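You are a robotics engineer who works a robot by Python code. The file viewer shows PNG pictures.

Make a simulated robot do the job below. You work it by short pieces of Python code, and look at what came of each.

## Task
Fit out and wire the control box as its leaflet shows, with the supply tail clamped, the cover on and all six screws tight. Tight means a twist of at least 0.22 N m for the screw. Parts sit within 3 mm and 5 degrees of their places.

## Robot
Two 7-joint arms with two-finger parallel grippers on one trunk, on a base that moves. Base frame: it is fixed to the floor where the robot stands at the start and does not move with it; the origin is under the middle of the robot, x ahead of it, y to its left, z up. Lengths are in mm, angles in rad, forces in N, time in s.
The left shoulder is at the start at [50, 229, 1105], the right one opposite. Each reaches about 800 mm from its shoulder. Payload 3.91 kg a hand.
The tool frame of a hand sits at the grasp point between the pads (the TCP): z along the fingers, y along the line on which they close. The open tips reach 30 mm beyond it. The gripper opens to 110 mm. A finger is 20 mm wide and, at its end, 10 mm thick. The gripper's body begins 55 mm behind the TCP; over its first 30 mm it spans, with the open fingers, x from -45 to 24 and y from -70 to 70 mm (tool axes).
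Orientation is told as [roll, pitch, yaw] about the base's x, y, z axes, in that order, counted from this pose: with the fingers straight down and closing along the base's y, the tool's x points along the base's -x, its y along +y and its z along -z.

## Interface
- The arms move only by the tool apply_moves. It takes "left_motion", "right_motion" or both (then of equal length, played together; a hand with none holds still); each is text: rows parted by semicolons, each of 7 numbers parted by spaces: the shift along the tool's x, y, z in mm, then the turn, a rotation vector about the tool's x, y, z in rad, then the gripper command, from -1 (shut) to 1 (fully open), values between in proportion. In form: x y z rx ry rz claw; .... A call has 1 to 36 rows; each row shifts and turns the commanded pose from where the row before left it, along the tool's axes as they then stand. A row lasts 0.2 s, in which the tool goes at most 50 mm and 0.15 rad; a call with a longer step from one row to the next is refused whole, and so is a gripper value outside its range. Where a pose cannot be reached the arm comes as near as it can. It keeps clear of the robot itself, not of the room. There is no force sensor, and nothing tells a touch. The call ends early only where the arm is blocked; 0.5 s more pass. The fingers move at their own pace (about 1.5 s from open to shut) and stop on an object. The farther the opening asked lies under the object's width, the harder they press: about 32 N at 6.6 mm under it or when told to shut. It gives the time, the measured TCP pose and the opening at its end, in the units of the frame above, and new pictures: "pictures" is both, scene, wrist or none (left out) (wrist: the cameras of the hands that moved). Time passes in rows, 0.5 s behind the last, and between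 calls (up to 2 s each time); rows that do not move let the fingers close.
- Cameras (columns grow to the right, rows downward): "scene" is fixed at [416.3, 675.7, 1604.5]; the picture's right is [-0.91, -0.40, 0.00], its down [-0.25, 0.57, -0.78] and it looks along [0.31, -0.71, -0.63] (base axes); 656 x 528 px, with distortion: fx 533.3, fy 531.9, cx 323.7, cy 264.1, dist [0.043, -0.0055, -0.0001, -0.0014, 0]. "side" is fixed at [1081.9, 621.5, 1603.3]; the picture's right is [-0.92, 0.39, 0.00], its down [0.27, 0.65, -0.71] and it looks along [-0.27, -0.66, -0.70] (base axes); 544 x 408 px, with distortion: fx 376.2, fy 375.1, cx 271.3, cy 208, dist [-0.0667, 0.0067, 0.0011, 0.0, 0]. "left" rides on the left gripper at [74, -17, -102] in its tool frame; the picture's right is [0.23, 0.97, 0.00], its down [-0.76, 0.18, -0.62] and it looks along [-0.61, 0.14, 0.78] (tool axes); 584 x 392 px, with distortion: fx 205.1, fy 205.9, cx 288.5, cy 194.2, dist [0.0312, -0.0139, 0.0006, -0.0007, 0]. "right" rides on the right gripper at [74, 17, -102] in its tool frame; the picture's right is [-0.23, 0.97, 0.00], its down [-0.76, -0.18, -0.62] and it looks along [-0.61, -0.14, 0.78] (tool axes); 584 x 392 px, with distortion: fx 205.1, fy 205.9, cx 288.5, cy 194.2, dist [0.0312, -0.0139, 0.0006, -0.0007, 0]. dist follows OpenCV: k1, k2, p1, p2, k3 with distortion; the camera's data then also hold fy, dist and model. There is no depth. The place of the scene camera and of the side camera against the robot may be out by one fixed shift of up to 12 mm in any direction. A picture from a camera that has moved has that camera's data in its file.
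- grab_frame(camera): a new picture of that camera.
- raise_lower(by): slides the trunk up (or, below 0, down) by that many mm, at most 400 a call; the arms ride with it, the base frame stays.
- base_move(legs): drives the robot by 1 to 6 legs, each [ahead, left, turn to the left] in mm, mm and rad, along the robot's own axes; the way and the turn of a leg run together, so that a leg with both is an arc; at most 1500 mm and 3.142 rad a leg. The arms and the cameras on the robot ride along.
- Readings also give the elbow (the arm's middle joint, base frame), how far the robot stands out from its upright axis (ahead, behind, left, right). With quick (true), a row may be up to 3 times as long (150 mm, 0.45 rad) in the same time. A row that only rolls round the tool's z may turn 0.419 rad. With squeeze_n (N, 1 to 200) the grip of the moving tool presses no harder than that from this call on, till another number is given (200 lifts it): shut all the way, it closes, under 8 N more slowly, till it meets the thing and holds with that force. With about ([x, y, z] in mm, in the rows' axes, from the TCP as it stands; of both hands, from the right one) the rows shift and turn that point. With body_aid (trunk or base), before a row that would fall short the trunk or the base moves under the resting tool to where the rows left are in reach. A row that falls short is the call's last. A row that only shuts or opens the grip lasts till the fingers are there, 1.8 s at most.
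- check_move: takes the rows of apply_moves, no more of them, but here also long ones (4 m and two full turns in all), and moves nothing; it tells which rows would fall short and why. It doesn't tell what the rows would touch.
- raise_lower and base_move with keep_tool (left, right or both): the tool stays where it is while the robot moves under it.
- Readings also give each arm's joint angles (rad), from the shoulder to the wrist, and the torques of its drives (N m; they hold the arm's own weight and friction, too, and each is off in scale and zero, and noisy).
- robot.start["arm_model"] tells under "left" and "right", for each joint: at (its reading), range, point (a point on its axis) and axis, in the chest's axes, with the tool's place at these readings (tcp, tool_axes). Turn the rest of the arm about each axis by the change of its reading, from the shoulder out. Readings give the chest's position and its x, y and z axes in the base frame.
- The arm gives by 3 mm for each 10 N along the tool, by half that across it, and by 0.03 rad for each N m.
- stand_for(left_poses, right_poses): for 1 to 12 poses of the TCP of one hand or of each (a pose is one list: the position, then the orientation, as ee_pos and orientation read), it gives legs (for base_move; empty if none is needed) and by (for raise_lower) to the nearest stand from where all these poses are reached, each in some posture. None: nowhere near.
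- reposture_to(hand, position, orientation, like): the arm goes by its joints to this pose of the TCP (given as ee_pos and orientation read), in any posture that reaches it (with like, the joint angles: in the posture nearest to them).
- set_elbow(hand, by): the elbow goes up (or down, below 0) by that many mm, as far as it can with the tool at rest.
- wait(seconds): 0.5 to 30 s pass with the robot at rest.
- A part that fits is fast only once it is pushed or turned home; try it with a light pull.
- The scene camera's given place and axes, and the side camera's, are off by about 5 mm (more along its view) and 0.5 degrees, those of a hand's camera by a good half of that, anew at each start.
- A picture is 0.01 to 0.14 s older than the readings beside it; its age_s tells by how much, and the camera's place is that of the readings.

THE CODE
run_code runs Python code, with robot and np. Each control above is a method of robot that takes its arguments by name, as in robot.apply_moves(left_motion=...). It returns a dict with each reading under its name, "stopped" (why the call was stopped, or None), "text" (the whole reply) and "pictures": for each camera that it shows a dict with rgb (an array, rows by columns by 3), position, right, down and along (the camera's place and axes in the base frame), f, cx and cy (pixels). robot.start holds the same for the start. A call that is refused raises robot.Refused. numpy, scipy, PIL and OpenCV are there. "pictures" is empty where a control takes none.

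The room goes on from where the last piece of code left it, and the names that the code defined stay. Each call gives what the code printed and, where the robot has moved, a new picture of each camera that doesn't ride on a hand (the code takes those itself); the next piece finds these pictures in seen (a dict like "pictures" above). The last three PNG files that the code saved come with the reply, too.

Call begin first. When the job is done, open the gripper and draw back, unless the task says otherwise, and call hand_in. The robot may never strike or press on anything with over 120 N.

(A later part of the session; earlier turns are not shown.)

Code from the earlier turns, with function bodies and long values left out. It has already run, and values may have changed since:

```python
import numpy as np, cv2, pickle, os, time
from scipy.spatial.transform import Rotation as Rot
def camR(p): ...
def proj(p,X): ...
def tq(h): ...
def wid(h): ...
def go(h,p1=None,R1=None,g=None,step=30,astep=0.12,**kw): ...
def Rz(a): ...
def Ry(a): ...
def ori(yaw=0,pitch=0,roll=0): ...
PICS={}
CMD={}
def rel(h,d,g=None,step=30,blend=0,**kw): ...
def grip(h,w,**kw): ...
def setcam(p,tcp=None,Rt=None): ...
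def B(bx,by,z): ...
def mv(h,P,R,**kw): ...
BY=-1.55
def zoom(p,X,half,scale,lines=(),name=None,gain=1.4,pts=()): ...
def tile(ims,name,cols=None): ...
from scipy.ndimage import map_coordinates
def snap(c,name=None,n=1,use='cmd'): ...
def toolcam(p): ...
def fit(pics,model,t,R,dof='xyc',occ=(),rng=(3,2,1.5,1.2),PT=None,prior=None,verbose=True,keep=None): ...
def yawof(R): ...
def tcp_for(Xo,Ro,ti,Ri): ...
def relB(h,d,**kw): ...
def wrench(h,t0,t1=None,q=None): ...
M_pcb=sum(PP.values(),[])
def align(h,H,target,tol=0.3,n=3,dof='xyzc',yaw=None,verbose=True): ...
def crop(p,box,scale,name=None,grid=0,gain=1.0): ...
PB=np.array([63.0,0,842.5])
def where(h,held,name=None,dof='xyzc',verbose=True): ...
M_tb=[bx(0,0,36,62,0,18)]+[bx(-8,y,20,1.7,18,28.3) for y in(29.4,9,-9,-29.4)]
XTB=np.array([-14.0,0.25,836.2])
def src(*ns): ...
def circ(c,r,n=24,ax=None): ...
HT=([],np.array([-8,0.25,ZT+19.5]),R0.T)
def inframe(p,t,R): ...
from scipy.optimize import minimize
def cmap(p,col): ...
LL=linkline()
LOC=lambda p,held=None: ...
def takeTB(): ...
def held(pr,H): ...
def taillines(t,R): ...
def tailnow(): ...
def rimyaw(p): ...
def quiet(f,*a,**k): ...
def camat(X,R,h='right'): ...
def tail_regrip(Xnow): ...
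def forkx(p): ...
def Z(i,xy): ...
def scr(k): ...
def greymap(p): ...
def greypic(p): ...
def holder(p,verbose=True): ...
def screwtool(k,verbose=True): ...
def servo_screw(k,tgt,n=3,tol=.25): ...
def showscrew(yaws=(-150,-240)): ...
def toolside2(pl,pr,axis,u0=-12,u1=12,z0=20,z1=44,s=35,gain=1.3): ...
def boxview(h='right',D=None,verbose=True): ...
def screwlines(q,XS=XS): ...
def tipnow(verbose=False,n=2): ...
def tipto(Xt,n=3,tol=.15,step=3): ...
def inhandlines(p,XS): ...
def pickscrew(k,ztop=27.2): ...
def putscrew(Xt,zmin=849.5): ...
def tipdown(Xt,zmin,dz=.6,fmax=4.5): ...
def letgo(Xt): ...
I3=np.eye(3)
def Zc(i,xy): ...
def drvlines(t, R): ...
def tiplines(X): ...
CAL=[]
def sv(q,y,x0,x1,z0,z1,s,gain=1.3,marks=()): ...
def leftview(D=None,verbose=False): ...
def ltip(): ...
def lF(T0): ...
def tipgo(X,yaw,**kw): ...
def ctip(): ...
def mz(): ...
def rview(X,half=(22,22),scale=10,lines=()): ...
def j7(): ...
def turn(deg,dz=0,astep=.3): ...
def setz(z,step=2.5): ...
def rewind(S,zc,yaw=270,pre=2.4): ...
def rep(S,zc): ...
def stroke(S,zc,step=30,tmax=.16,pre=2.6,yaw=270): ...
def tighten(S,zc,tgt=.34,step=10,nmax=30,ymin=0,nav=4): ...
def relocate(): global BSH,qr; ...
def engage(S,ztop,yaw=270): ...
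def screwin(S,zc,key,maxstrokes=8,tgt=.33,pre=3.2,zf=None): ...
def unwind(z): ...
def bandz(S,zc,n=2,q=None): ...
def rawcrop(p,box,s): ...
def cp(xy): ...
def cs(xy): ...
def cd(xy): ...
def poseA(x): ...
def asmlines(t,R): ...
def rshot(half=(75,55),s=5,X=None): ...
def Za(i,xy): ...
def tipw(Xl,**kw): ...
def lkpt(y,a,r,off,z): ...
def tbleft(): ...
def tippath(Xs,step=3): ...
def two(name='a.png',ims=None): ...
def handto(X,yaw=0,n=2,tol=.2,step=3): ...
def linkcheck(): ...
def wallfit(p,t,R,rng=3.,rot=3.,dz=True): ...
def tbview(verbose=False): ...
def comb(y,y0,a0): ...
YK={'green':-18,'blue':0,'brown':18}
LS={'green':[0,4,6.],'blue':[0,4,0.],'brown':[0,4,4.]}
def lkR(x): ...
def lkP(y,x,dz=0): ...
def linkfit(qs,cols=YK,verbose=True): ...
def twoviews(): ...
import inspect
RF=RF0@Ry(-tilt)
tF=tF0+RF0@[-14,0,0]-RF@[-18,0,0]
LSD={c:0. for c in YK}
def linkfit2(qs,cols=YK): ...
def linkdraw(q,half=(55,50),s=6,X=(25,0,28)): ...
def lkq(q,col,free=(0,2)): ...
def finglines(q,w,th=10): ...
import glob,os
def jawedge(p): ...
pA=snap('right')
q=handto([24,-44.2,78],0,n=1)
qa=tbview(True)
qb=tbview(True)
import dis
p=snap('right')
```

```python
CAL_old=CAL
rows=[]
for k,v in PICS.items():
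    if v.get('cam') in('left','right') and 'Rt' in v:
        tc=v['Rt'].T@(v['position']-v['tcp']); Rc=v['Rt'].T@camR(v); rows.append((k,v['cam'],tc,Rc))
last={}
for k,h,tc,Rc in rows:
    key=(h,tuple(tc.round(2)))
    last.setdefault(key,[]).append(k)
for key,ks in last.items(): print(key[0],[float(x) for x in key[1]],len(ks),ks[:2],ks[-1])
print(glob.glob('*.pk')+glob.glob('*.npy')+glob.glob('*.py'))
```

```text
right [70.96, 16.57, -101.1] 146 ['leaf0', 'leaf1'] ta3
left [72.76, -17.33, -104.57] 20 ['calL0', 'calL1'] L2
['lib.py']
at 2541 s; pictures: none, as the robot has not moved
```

```python
CAL={}
for k,h,tc,Rc in rows: CAL[h]=(tc,Rc)
CALBAK=dict(CAL)
p=snap('right'); t,R,x,s=wallfit(p,tF,RF,rng=6); print(x.round(2),s); tF,RF=t,R
q=tbview(True); print(q['tcp'].round(2),tF)
for c in YK: lkq(q,c)
im=zoom(q,(25,-8,40),(55,45),7,lines=finglines(q,wid('right'),10),name='a.png')
```

```text
[ 3.04 -1.4   0.15 -1.79] 103.64216853626743
wallfit [ 0.08  0.07 -0.1  -0.35] 98.7
[ 21.81 -43.76  79.24] [643.89398519 166.52664846 833.81397161]
   green lean 0.9 swing 8.7 pin y 5.39 bar [-16.2, -12.8] sc 0.83
   blue lean -2.6 swing 5.3 pin y 3.14 bar [2.7, 4.8] sc 0.49
   brown lean -4.8 swing 2.1 pin y 0.97 bar [21.2, 22.0] sc 0.87
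at 2541 s; pictures: a.png
```

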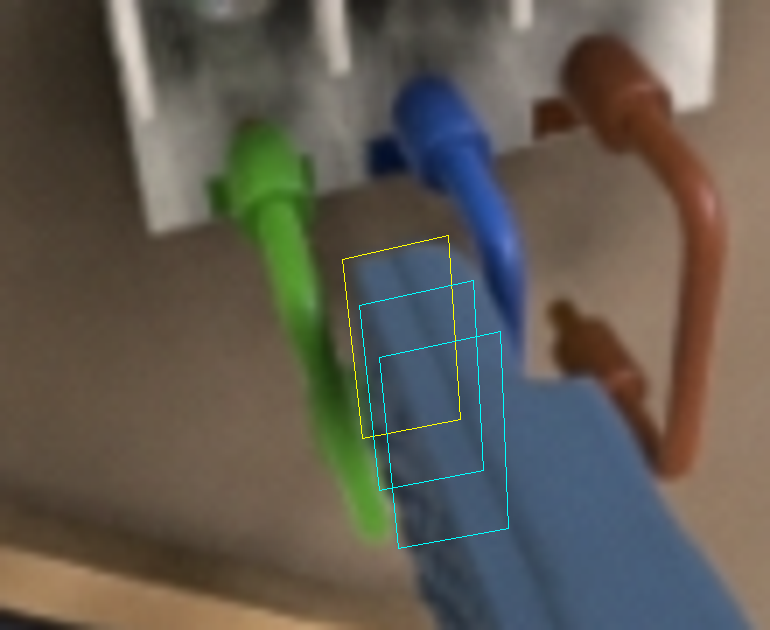

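```python
LS['blue']=np.array([-4.4,10.4,0.])
def stepF(d,step=1):
    go('right',CMD['right'][0]+RF@np.array(d,float),CMD['right'][1],step=step); q=tbview(); print(q['tcp'].round(2)); return q
T0=tq('right')
q=stepF([0,0,-5],2); q=stepF([0,-(q['tcp'][1]+43.9)*.8,-5],2); print(wrench('right',T0)[0].round(1)); e=lkq(q,'green')
ims=[zoom(q,(25,-8,40),(55,45),7)]
q=stepF([0,-1.5,0]); e=lkq(q,'green')
if e>3.5: q=stepF([0,-1.,0]); e=lkq(q,'green')
ims.append(zoom(q,(25,-8,40),(55,45),7)); tile(ims,'a.png',2)
```

```text
[ 21.47 -43.98  74.87]
[ 21.54 -44.2   69.1 ]
[ 0.1  1.8 -1.8]
   green lean 1.2 swing 7.9 pin y 4.90 bar [-16.5, -13.5] sc 0.85
[ 20.91 -45.34  68.93]
   green lean 2.6 swing 7.3 pin y 4.66 bar [-17.5, -14.6] sc 0.82
[ 21.83 -46.79  68.67]
   green lean 4.8 swing 6.6 pin y 4.35 bar [-18.9, -16.3] sc 0.77
at 2544 s; pictures: scene, side, a.png
```

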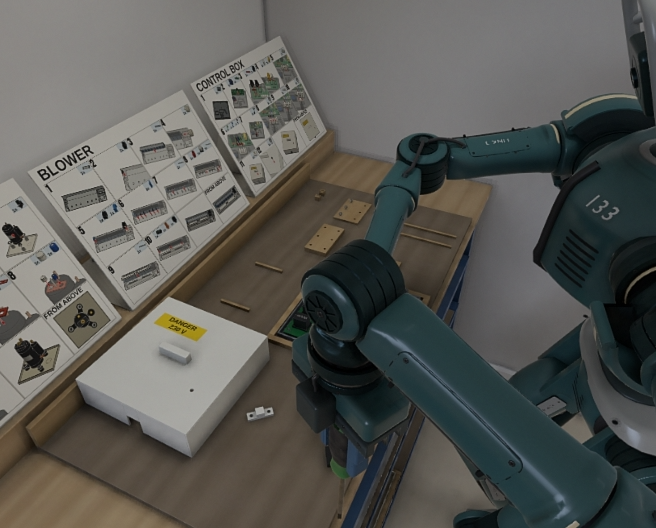

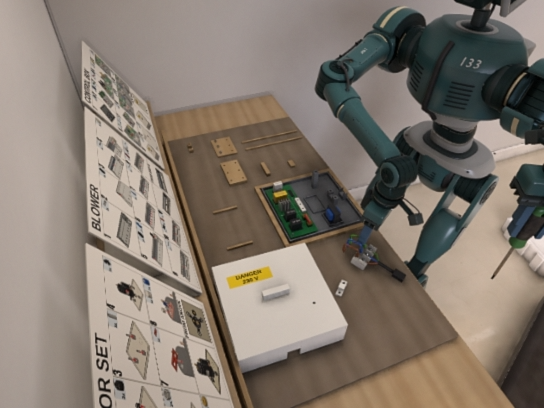

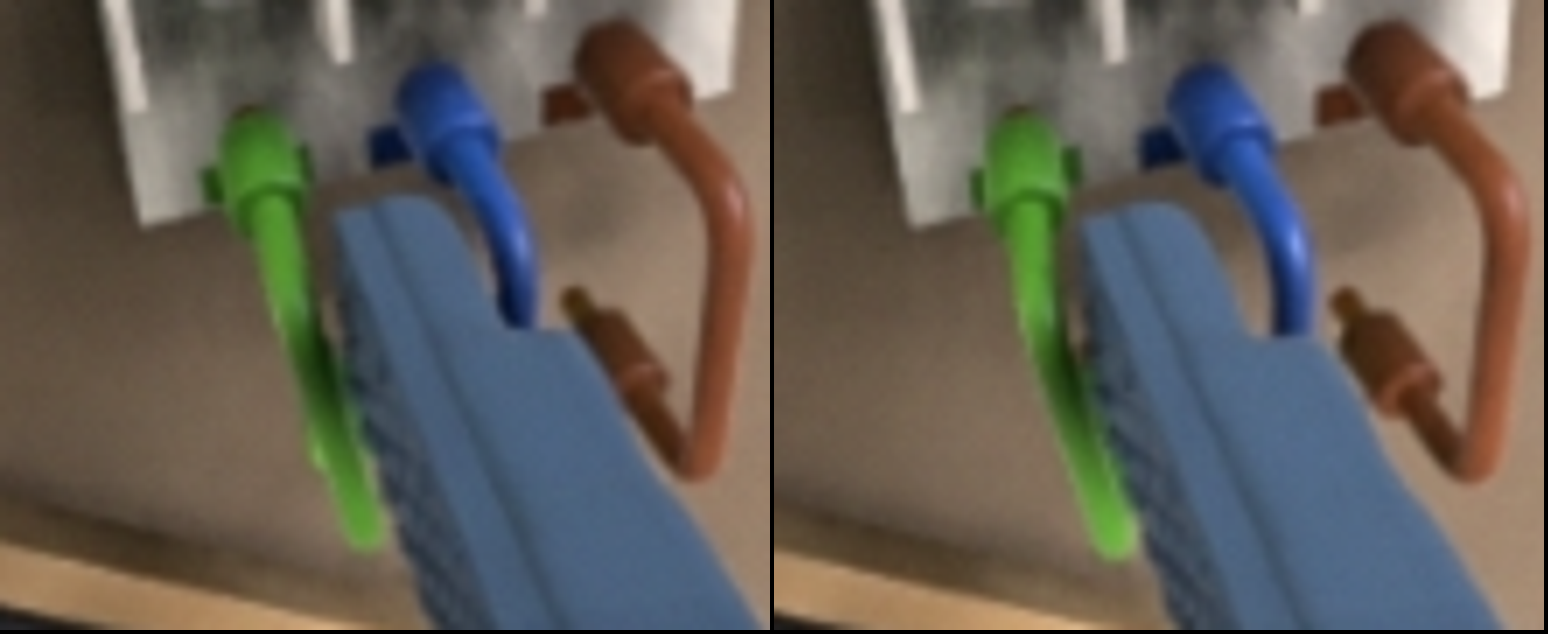

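```python
q=stepF([0,1.8,0]); e=lkq(q,'green')
q=stepF([20,0,-3],3); e=lkq(q,'green'); ims=[zoom(q,(30,-8,40),(55,45),7)]
for i in range(7):
    if e<.6: break
    d=1.3 if e>2.5 else min(1.,e*.7)
    q=stepF([0,-d,0]); e=lkq(q,'green')
ims.append(zoom(q,(30,-8,40),(55,45),7)); tile(ims,'a.png',2)
```

```text
[ 21.14 -45.28  68.9 ]
   green lean 5.8 swing 7.2 pin y 4.82 bar [-19.3, -16.5] sc 0.88
[ 41.58 -45.01  66.1 ]
   green lean 5.7 swing 5.6 pin y 3.86 bar [-19.7, -17.5] sc 0.91
[ 42.08 -45.68  66.01]
   green lean 5.0 swing 4.7 pin y 3.22 bar [-19.5, -17.7] sc 0.91
[ 41.89 -46.75  65.92]
   green lean 4.4 swing 3.1 pin y 2.22 bar [-19.6, -18.4] sc 0.87
[ 41.56 -47.91  65.8 ]
   green lean 3.7 swing 1.3 pin y 1.04 bar [-19.8, -19.3] sc 0.88
[ 41.47 -48.91  65.68]
   green lean 3.9 swing -0.1 pin y 0.20 bar [-20.2, -20.3] sc 0.91
at 2549 s; pictures: scene, side, a.png
```

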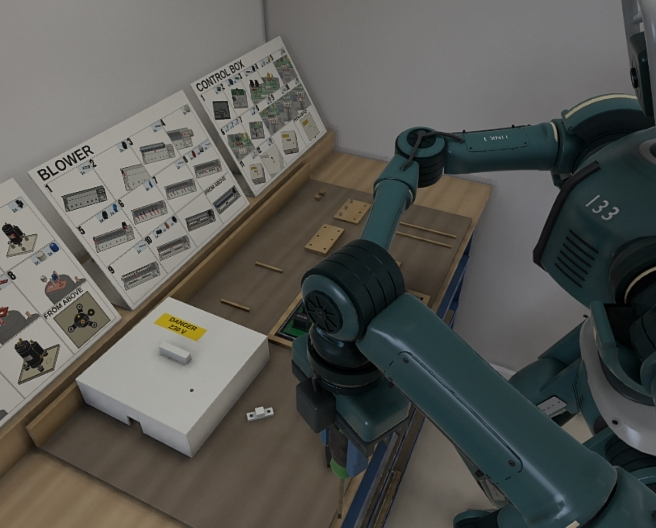

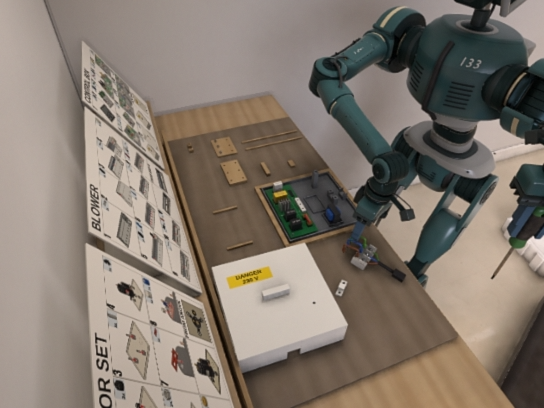

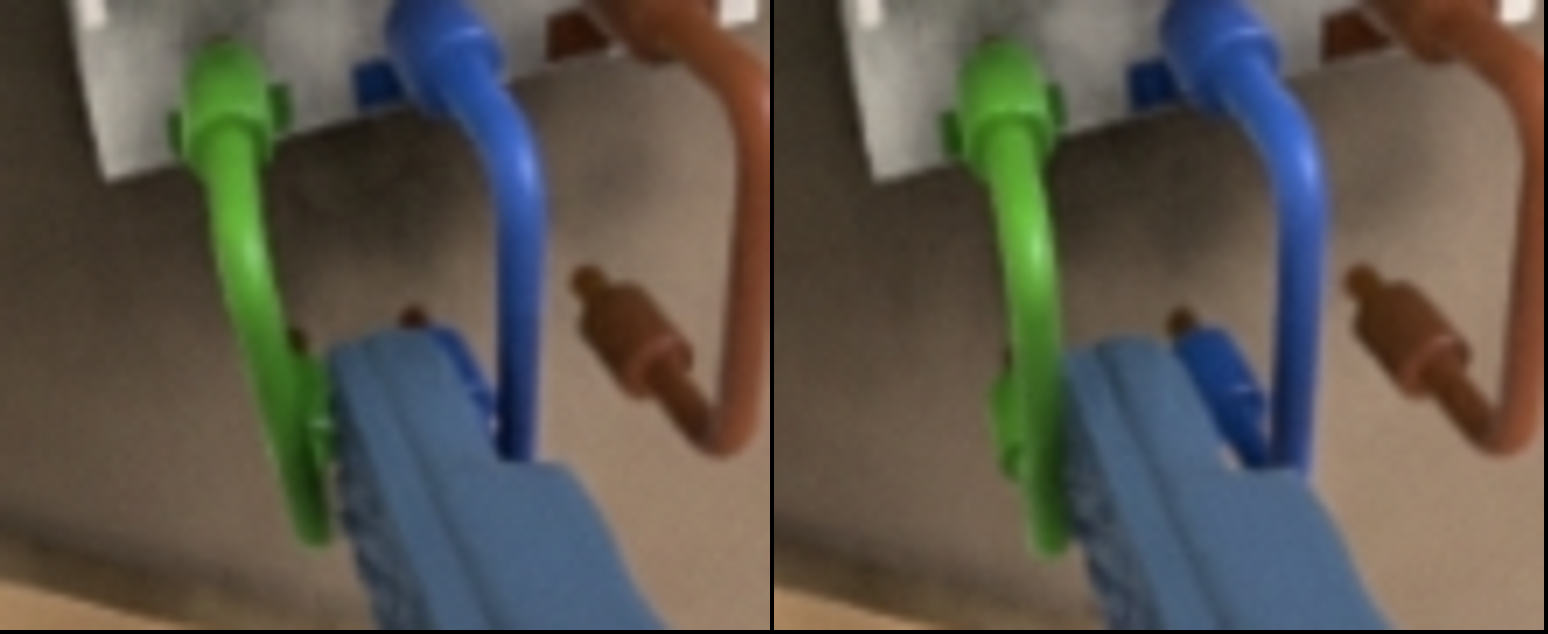

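```python
q=stepF([0,2,0]); go('right',CMD['right'][0]+RF@[0,0,24],CMD['right'][1],step=4)
qs=[]
for X in([45,-45,90],[45,-17,90],[45,15,90]):
    go('right',tF+RF@X,RF@ori(0),step=10); qs.append(tbview(True))
linkfit2(qs); tile([linkdraw(q,s=5) for q in qs],'a.png',3)
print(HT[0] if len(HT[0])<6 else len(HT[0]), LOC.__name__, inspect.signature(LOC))
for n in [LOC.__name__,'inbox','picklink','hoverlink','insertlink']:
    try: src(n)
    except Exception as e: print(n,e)
```

```text
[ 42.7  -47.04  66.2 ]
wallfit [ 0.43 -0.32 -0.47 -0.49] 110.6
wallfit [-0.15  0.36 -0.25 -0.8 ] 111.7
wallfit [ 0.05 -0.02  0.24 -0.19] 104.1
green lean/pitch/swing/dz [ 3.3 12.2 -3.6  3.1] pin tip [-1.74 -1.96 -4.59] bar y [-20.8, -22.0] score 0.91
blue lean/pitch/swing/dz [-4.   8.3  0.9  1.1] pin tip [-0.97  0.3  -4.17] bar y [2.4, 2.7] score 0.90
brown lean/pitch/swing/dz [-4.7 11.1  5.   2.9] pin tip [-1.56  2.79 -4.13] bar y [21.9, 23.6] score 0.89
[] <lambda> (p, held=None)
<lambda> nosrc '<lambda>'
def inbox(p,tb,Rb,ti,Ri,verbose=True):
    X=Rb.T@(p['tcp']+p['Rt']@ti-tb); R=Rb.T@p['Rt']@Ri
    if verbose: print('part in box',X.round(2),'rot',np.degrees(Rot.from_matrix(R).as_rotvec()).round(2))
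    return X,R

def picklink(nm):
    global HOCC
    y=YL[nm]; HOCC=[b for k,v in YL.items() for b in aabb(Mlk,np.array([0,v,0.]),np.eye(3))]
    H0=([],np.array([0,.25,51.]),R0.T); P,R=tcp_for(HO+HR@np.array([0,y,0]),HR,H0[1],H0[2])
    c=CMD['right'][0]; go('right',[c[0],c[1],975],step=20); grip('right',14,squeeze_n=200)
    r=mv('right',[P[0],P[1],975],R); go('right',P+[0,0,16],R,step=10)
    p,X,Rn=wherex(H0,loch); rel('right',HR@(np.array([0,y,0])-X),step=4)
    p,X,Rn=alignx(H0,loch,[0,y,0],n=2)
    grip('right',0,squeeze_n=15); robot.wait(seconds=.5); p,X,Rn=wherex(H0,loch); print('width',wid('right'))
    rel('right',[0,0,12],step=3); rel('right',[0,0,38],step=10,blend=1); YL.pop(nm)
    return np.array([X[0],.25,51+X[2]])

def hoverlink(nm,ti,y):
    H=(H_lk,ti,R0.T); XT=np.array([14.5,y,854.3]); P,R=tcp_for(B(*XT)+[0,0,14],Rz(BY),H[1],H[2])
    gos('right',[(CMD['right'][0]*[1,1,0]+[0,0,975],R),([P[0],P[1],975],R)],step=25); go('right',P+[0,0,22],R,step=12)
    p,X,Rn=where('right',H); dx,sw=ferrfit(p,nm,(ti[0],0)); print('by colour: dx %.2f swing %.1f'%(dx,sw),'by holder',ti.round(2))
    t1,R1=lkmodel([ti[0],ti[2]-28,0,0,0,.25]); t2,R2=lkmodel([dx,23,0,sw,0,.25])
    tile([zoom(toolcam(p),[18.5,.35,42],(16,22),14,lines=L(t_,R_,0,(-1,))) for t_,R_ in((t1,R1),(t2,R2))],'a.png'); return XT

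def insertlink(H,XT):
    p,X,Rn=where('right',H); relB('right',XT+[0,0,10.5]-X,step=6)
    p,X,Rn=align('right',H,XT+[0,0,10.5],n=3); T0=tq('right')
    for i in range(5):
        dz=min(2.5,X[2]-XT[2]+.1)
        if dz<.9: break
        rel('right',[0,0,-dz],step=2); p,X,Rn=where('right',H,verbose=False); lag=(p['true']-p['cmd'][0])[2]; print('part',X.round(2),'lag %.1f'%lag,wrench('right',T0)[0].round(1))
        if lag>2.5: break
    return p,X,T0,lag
at 2554 s; pictures: scene, side, a.png
```

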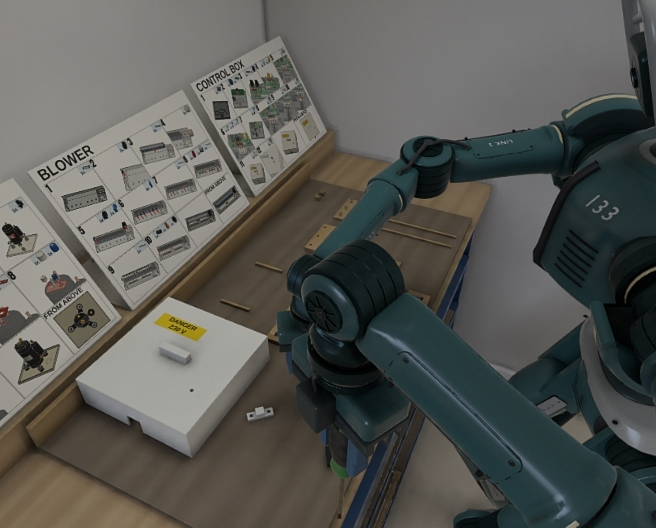

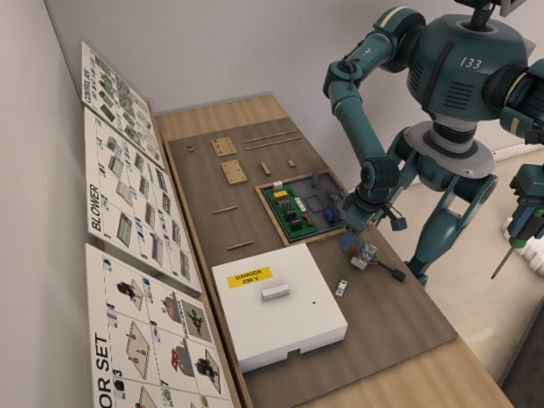

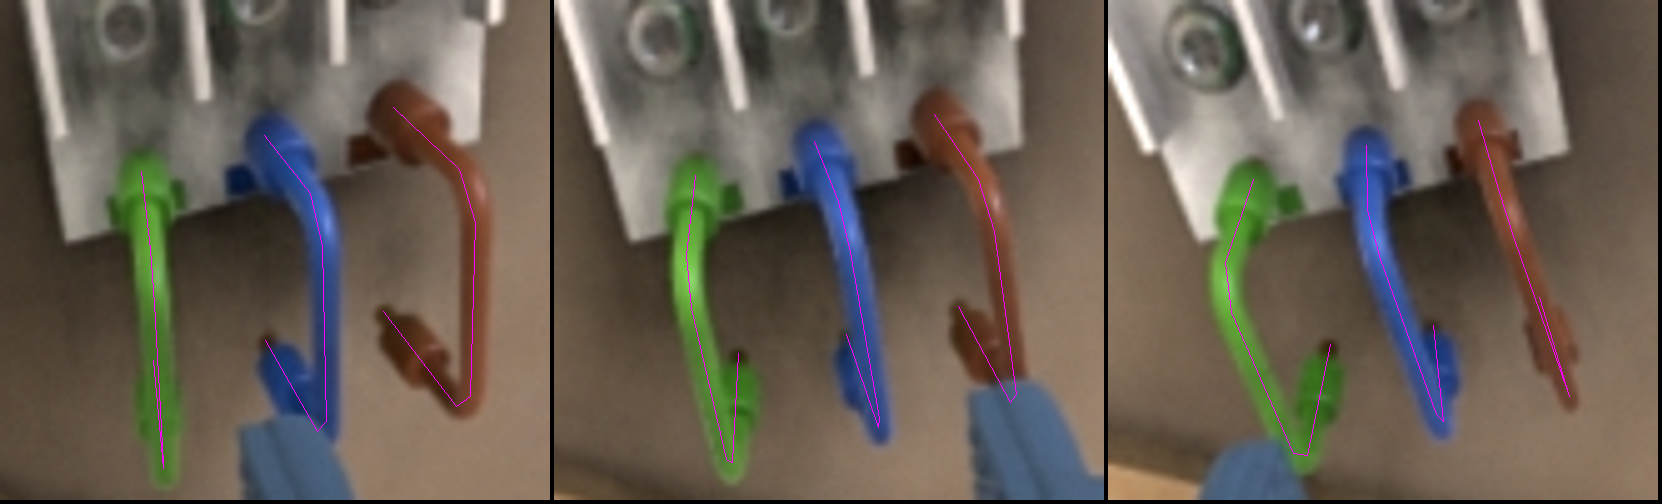

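```python
go('right',tF+RF@[-8,0,85],RF@ori(0),step=10); grip('right',68)
q=handto([-8,.25,64],0,n=2)
go('right',CMD['right'][0]+RF@[0,0,-15.5],CMD['right'][1],step=4)
q=handto([-8,.25,48.5],0,n=2)
i1=zoom(q,(-25,0,20),(100,90),4,lines=asmlines(np.zeros(3),I3)); tile([i1],'a.png')
```

```text
hand [-7.65  0.18 63.93] yaw 0.41
hand [-8.29  1.17 49.38] yaw 0.09
at 2561 s; pictures: scene, side, a.png
```

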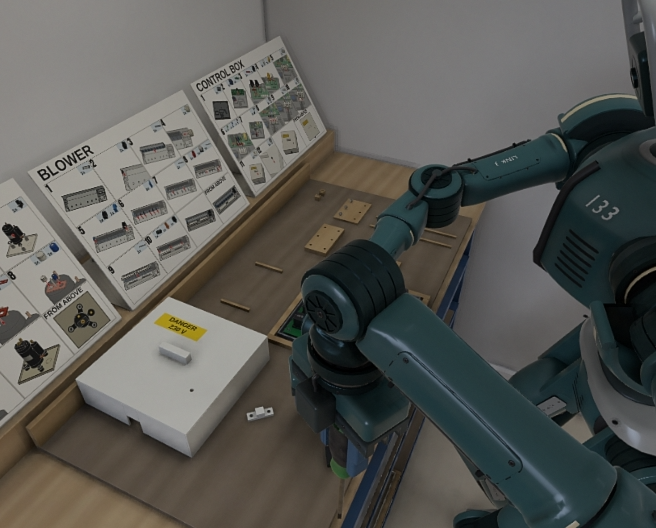

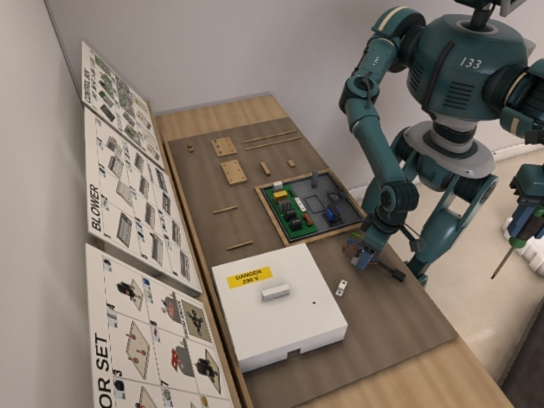

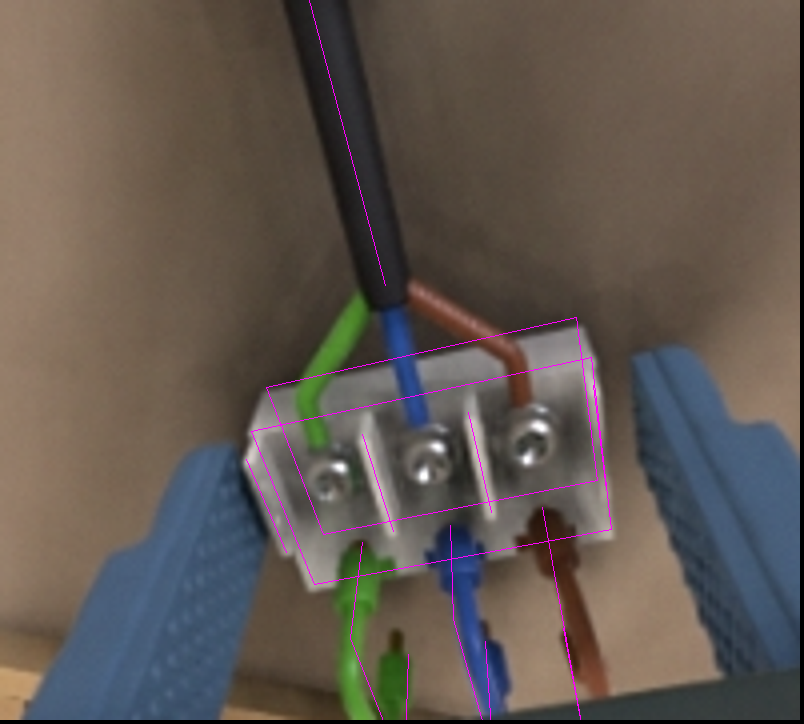

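```python
qpre=q
grip('right',0,squeeze_n=10); robot.wait(seconds=.5); print('w',wid('right'))
rel('right',[0,0,8],step=2); rel('right',[0,0,42],step=7,blend=1)
def inhand(verbose=True,rng=1.5):
    global TI,RI
    p=snap('right'); pt=inframe(p,p['tcp'],p['Rt']); t,R,x,s=wallfit(pt,TI,RI,rng=rng,rot=1.5,dz=False)
    if verbose: print('inhand',t.round(2),x.round(2),round(s))
    q=inframe(pt,t,R); q['p']=p; return q
TI,RI=HT[1].copy(),HT[2].copy()
yaw0=np.degrees(np.arctan2(RF[1,0],RF[0,0]))
go('right',CMD['right'][0]+[0,0,15],Rz(yaw0)@Ry(20)@ori(0),step=5,astep=.06)
q=inhand(); i1=zoom(q,(-15,0,20),(100,90),4,lines=asmlines(np.zeros(3),I3))
robot.wait(seconds=5); q=inhand(); i2=zoom(q,(-15,0,20),(100,90),4,lines=asmlines(np.zeros(3),I3)); tile([i1,i2],'a.png',2)
print([ (lo.round(1),hi.round(1)) for lo,hi in M_pcb], PB)
```

```text
w 59.5
inhand [-6.77  0.36 50.61] [-1.23 -0.14  1.76 -2.11] 43
inhand [-6.98  0.37 50.44] [-1.02 -0.15  1.92 -1.94] 45
[(array([ -40., -100.,    0.]), array([ 40., 100.,   2.])), (array([-36., -28.,   2.]), array([-24.,  28.,  12.])), (array([-32., -75.,   2.]), array([-22., -45.,   4.])), (array([  1., -14.,   2.]), array([ 3. ,  4. , 32.5])), (array([  8., -14.,   2.]), array([10. ,  4. , 32.5])), (array([ 15., -14.,   2.]), array([17. ,  4. , 32.5])), (array([ 22., -14.,   2.]), array([24. ,  4. , 32.5])), (array([ 29., -14.,   2.]), array([31. ,  4. , 32.5])), (array([ 2., -6.,  2.]), array([30. , -4. , 32.5])), (array([28.4, 58. ,  2. ]), array([30.6, 82.6,  6.5])), (array([-2.2, 58. ,  2. ]), array([ 0. , 82.6,  6.5])), (array([-0.2, 80.4,  2. ]), array([28.6, 82.6,  6.5])), (array([-0.2, 58. ,  2. ]), array([28.6, 60.2,  6.5])), (array([28.4, 19.6,  2. ]), array([30.6, 44.4,  6.5])), (array([-2.2, 19.6,  2. ]), array([ 0. , 44.4,  6.5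])), (array([-0.2, 42.2,  2. ]), array([28.6, 44.4,  6.5])), (array([-0.2, 19.6,  2. ]), array([28.6, 21.8,  6.5])), (array([ 32.2, -53. ,   2. ]), array([ 34.4, -31.4,   6.5])), (array([ -6.4, -53. ,   2. ]), array([ -4.2, -31.4,   6.5])), (array([ -4.3, -33.6,   2. ]), array([ 32.3, -31.4,   6.5])), (array([ -4.3, -53. ,   2. ]), array([ 32.3, -50.8,   6.5])), (array([ 20.2, -86.4,   2. ]), array([ 22.4, -69.6,   6.5])), (array([ -6.4, -86.4,   2. ]), array([ -4.2, -69.6,   6.5])), (array([ -4.4, -71.8,   2. ]), array([ 20.4, -69.6,   6.5])), (array([ -4.4, -86.4,   2. ]), array([ 20.4, -84.2,   6.5])), (array([-30.8,  42.5,   2. ]), array([-17.2,  53.5,  15. ])), (array([-30.8,  71.1,   2. ]), array([-17.2,  82.1,  15. ]))] [ 63.    0.  842.5]
at 2573 s; pictures: scene, side, a.png
```

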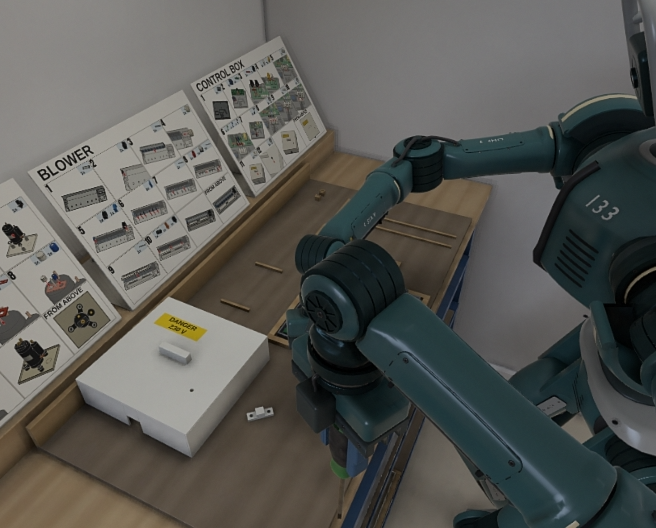

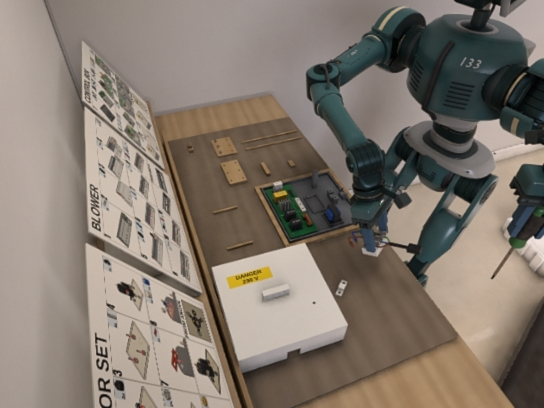

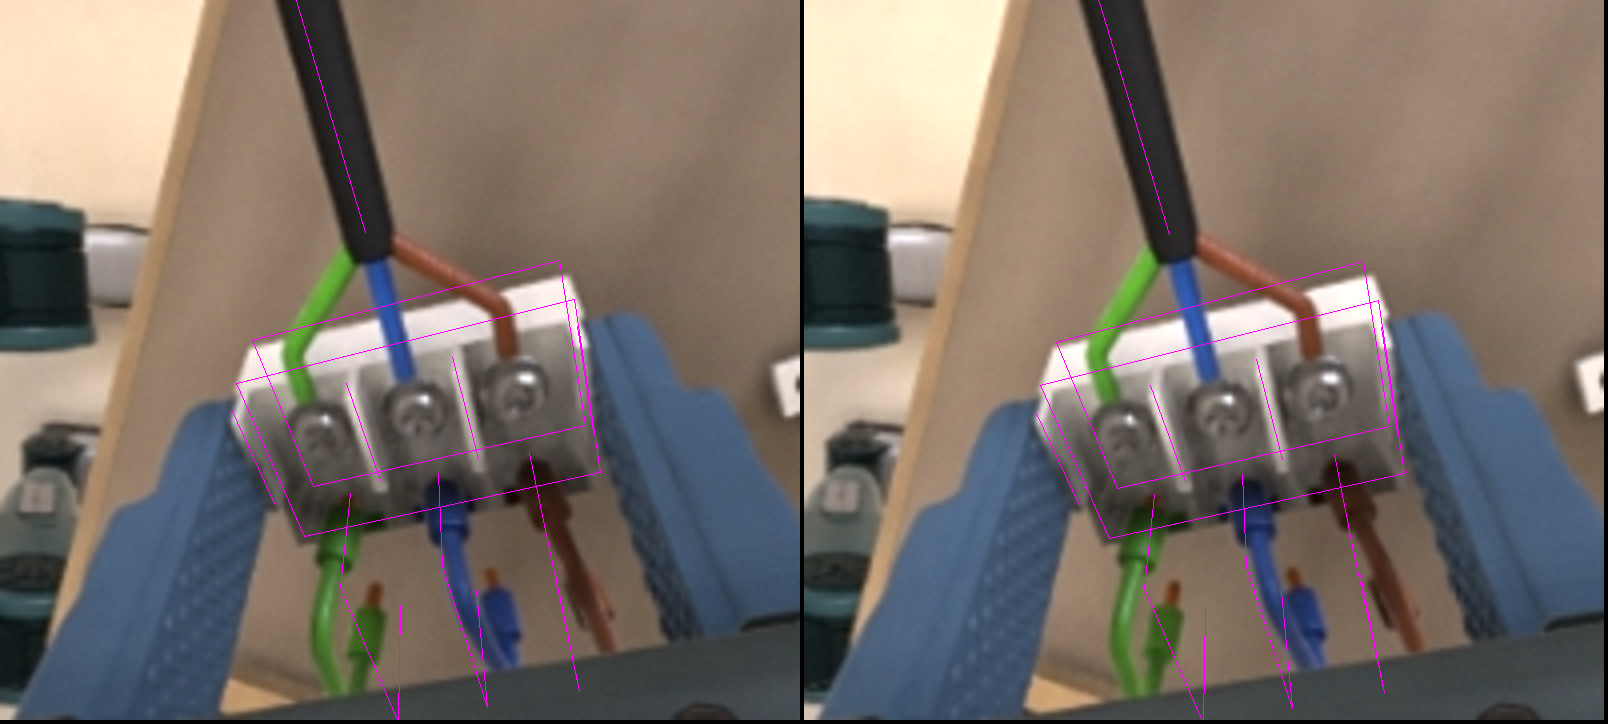

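```python
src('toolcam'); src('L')
print([(lo.round(1),hi.round(1)) for lo,hi in M_tb])
p=snap('right'); pt=toolcam(p)
r=fit([pt],M_tb,HT[1],HT[2],dof='xyzc')
print(r)
```

```text
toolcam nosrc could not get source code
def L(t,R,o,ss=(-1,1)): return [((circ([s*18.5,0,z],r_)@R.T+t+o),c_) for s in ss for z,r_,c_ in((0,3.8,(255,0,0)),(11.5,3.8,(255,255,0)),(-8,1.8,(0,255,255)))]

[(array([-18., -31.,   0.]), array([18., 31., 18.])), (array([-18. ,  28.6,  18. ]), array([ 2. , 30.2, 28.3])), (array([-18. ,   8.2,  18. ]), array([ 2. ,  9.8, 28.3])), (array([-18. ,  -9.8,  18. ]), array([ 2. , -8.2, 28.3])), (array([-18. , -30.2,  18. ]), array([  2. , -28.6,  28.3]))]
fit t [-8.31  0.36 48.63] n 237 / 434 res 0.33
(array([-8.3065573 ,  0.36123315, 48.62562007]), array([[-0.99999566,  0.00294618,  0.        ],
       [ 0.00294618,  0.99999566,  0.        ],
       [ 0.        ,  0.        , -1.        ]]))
at 2573 s; pictures: none, as the robot has not moved
```

```python
TI,RI=r
r6=fit([pt],M_tb,TI,RI,dof='xyzabc'); print(np.degrees(Rot.from_matrix(RI.T@r6[1]).as_rotvec()).round(2))
def inhand(refit=True):
    global TI,RI
    p=snap('right'); pt=toolcam(p)
    if refit: TI,RI=fit([pt],M_tb,TI,RI,dof='xyzc',verbose=False)
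    q=inframe(pt,TI,RI); q['p']=p; return q
LLv=LL[(LL[:,2]<22)]
def lkh(q,cols=YK):
    out={}
    for col in cols:
        best=None
        for sw0 in(-10,0,10):
            x=np.array([LS[col][0],10.5,sw0,1.5])
            for b in(2.,1.):
                M=cv2.GaussianBlur(cmap(q,col),(0,0),b)
                def f(v):
                    t,R=lkP(YK[col],[v[0],v[2],v[1]],1.5); X=LLv@R.T+t
                    return -map_coordinates(M,proj(q,X)[:,::-1].T,order=1).mean()+1e-4*(v[0]**2+(v[2]-10.5)**2)
                r=minimize(f,[x[0],x[2],x[1]],method='Powell',options=dict(xtol=1e-2,ftol=1e-6)); x[[0,2,1]]=r.x
            if best is None or r.fun<best[0]: best=(r.fun,x.copy())
        x=best[1]; LS[col]=x[:3]; LSD[col]=1.5; t,R=lkP(YK[col],x[:3],1.5); e=(t+R@[18.5,0,-8]-[47,YK[col],10]); out[col]=e
        print('  ',col,'lean %.1f pitch %.1f swing %.1f'%tuple(x[:3]),'pin',e.round(1),'sc %.2f'%-best[0])
    return out
q=inhand(); lkh(q); i1=linkdraw(q,(50,35),7,(20,0,15))
go('right',CMD['right'][0]+[0,0,10],Rz(yaw0)@Ry(42)@ori(0),step=5,astep=.06); robot.wait(seconds=10)
q=inhand(); print(TI.round(2)); lkh(q); i2=linkdraw(q,(50,35),7,(20,0,15)); tile([i1,i2],'a.png',2)
```

```text
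fit t [-7.77  0.41 48.28] n 264 / 433 res 0.28
[0.09 1.44 0.07]
   green lean 9.1 pitch 12.9 swing -11.1 pin [-2.4 -6.2 -6.6] sc 0.56
   blue lean -4.1 pitch 13.1 swing 7.8 pin [-2.2  4.5 -6.8] sc 0.68
   brown lean -7.3 pitch 16.7 swing 9.3 pin [-3.1  5.  -8.9] sc 0.75
[-7.98  0.35 47.78]
   green lean 9.6 pitch 13.8 swing -10.3 pin [-2.5 -5.6 -7.2] sc 0.64
   blue lean -5.5 pitch 13.1 swing 6.9 pin [-2.1  3.8 -6.8] sc 0.76
   brown lean -8.6 pitch 19.0 swing 8.6 pin [ -3.6   4.5 -10.3] sc 0.87
at 2584 s; pictures: scene, side, a.png
```

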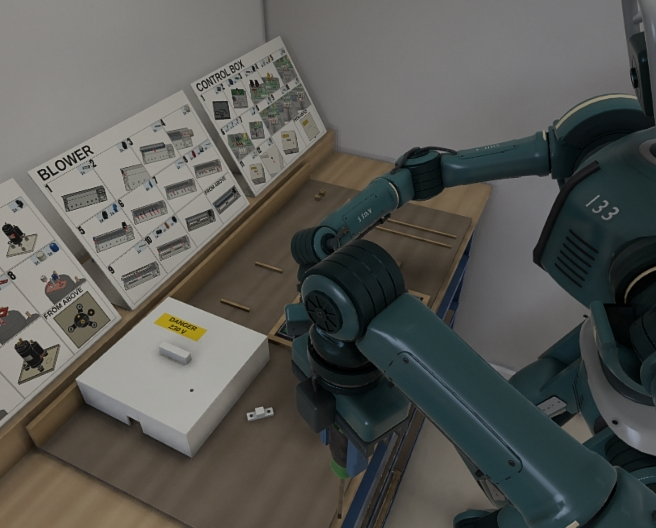

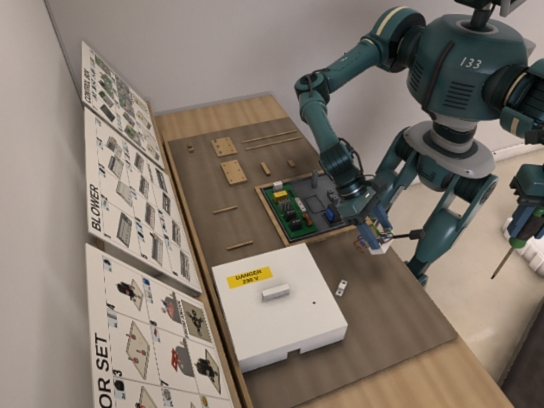

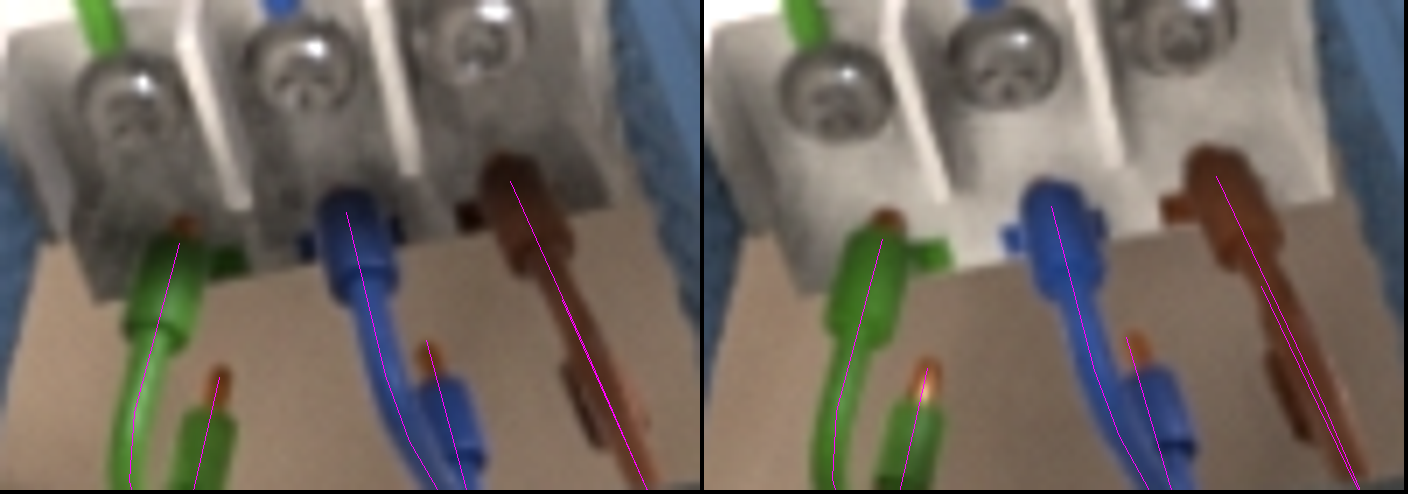

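```python
go('right',CMD['right'][0]*[1,1,0]+[0,0,985],Rz(yaw0)@Ry(2)@ori(0),step=5,astep=.06)
q=inhand(); print(TI.round(2)); lkh(q); i1=linkdraw(q,(50,35),7,(20,0,15))
M_asm=M_tb+[(np.array([-82,-5,15.]),np.array([-36,5,24.])),(np.array([-38,-20,17.]),np.array([-18,20,22.])),(np.array([-111,-11,12.8]),np.array([-82,11,26.])),(np.array([6,-30,3.]),np.array([54,30,50.]))]
HU=(M_asm,TI.copy(),RI.copy())
Pt,Rt_=tcp_for(B(*XTB)+[0,0,45],Rz(BY),HU[1],HU[2]); print(Pt)
r=mv('right',[Pt[0],Pt[1],985],Rt_,step=15,astep=.07)
go('right',Pt,Rt_,step=10)
p,X_,R_=where('right',HU)
qb=inframe(p,*p['box'])
i2=zoom(qb,(-20,0,870),(130,110),4,lines=asmlines(X_,R_)); tile([i1,i2],'a.png',2)
```

```text
[-8.39  0.37 48.74]
   green lean 10.0 pitch 14.0 swing -11.6 pin [-2.6 -6.3 -7.3] sc 0.76
   blue lean -5.8 pitch 13.2 swing 8.8 pin [-2.3  5.  -6.9] sc 0.78
   brown lean -8.8 pitch 17.2 swing 9.7 pin [-3.2  5.2 -9.2] sc 0.74
[657.51260786 -52.77851897 929.94072177]
part [-14.15   0.37 880.88] yaw 0.29 | true-cmd [-0.2   0.14 -0.27] true-meas [-0.78  0.42  1.01] w 59.6
at 2593 s; pictures: scene, side
```

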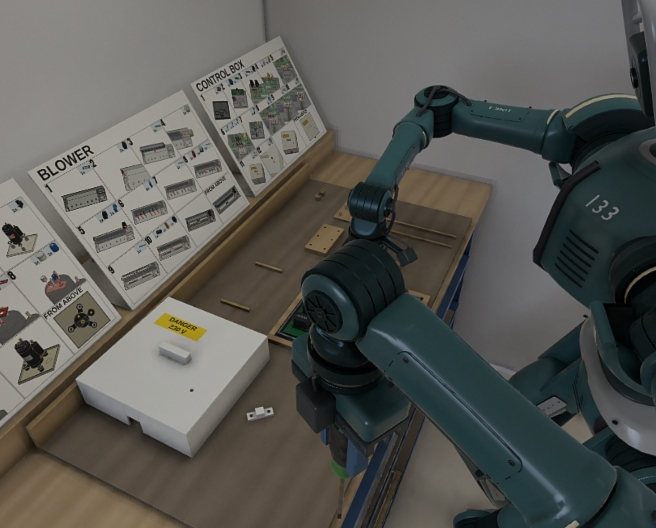

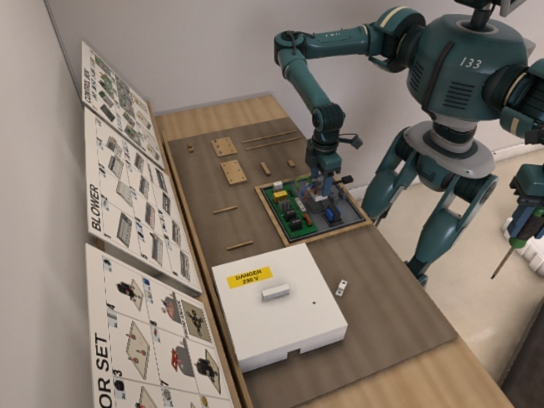

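```python
relB('right',np.array(XTB)+[0,0,24]-X_,step=5)
p,X_,R_=align('right',HU,np.array(XTB)+[0,0,24],n=2,yaw=0)
q=inhand(); print(TI.round(2),yawof(RI@ori(0).T)); lkh(q)
qb=inframe(p,*p['box'])
cr=[(np.array([[-111,s*12.2,862.3],[-97,s*12.2,862.3]]),(255,255,0)) for s in(1,-1)]+[(circ([33,y,854.2],2.6),(0,255,255)) for y in(-18,0,18)]
im=zoom(qb,(-35,0,880),(110,105),5,lines=asmlines(X_,R_)+cr,name='a.png')
```

```text
part [-13.78  -0.14 860.55] yaw 0.24 | true-cmd [ 0.01 -0.24  0.07] true-meas [-0.12  1.21  0.48] w 59.6
part [-14.08   0.82 859.98] yaw -0.38 | true-cmd [-0.05  0.41 -0.14] true-meas [0.71 0.95 0.02] w 59.6
part [-13.78   0.54 859.66] yaw 0.19 | true-cmd [ 0.15  0.48 -0.65] true-meas [ 0.86  0.67 -0.61] w 59.6
[-7.78  0.41 47.53] -0.263183949586688
   green lean 9.6 pitch 17.2 swing -13.7 pin [-3.6 -7.4 -9.2] sc 0.72
   blue lean -7.8 pitch 15.2 swing 8.8 pin [-2.7  4.8 -8.1] sc 0.64
   brown lean -7.9 pitch 17.8 swing 11.0 pin [-3.5  6.  -9.6] sc 0.65
at 2595 s; pictures: scene, side, a.png
```

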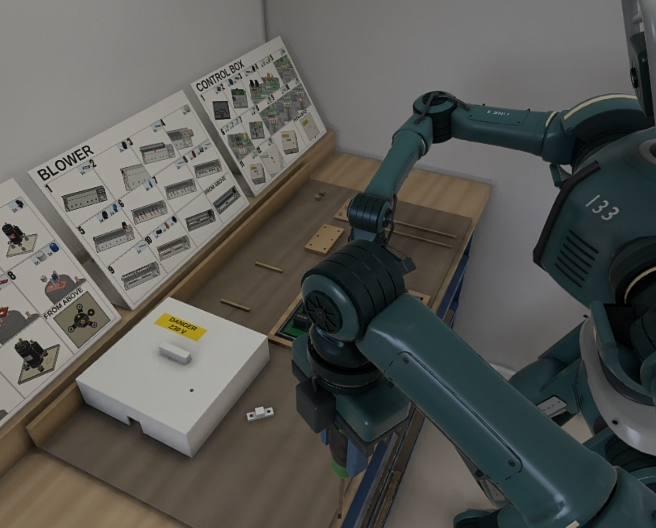

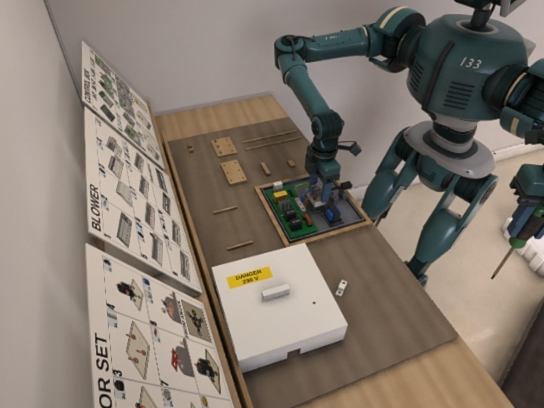

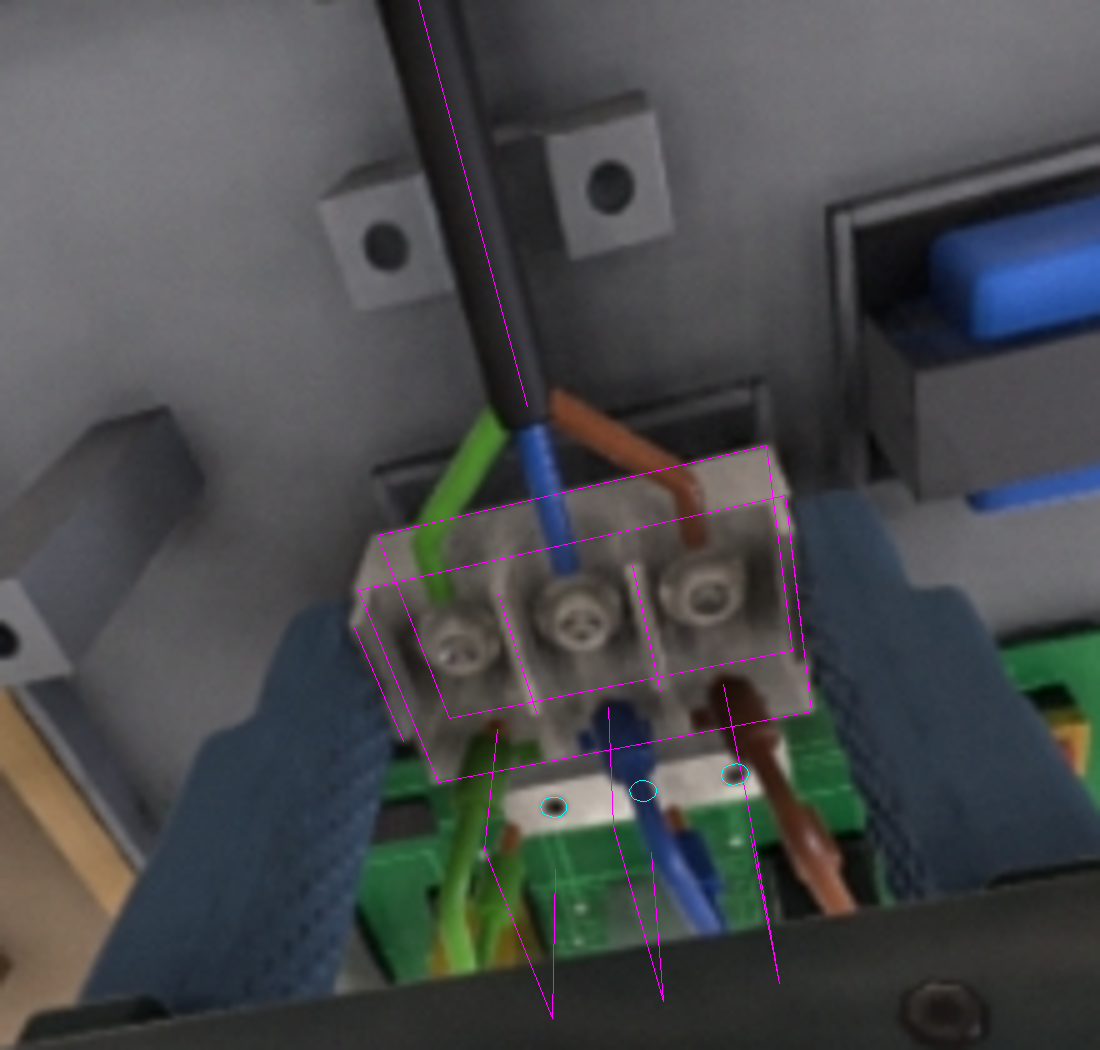

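```python
HU=(M_asm,np.array([-8.15,.38,48.3]),RI.copy())
T0=tq('right'); ims=[]
def look(T0):
    p,X,R=where('right',HU,verbose=False); F,M=wrench('right',T0)
    print('part',(X-XTB).round(2),'yaw %.2f'%yawof(R),'lag %.1f'%(p['true']-p['cmd'][0])[2],F.round(1),M.round(2))
    qb=inframe(p,*p['box']); return p,X,R,zoom(qb,X+[15,0,15],(60,38),5)
relB('right',[1.2,0,-5],step=3); p,X_,R_,im=look(T0); ims.append(im)
relB('right',[0,0,-3.5],step=2); p,X_,R_,im=look(T0); ims.append(im)
d=np.array(XTB)-X_; relB('right',[d[0]+.3,d[1],-1],step=1); p,X_,R_,im=look(T0); ims.append(im)
d=np.array(XTB)-X_; relB('right',[0,d[1]*.7,-3],step=1.5); p,X_,R_,im=look(T0); ims.append(im)
tile(ims,'a.png',2)
```

```text
part [ 1.03  0.3  19.2 ] yaw 0.23 lag -0.3 [-0.3  0.7  0.1] [-0.13 -0.14 -0.1 ]
part [ 1.26 -0.38 16.14] yaw 0.24 lag 0.1 [ 0.4  2.9 -0.6] [-0.58  0.01 -0.09]
part [ 1.02  0.53 15.16] yaw 0.21 lag 0.1 [ 0.3  2.5 -0. ] [-0.51  0.01 -0.09]
part [ 0.06  0.29 11.09] yaw 0.33 lag -1.0 [ 0.5  0.2 -0.1] [-0.07  0.09 -0.  ]
at 2598 s; pictures: scene, side, a.png
```

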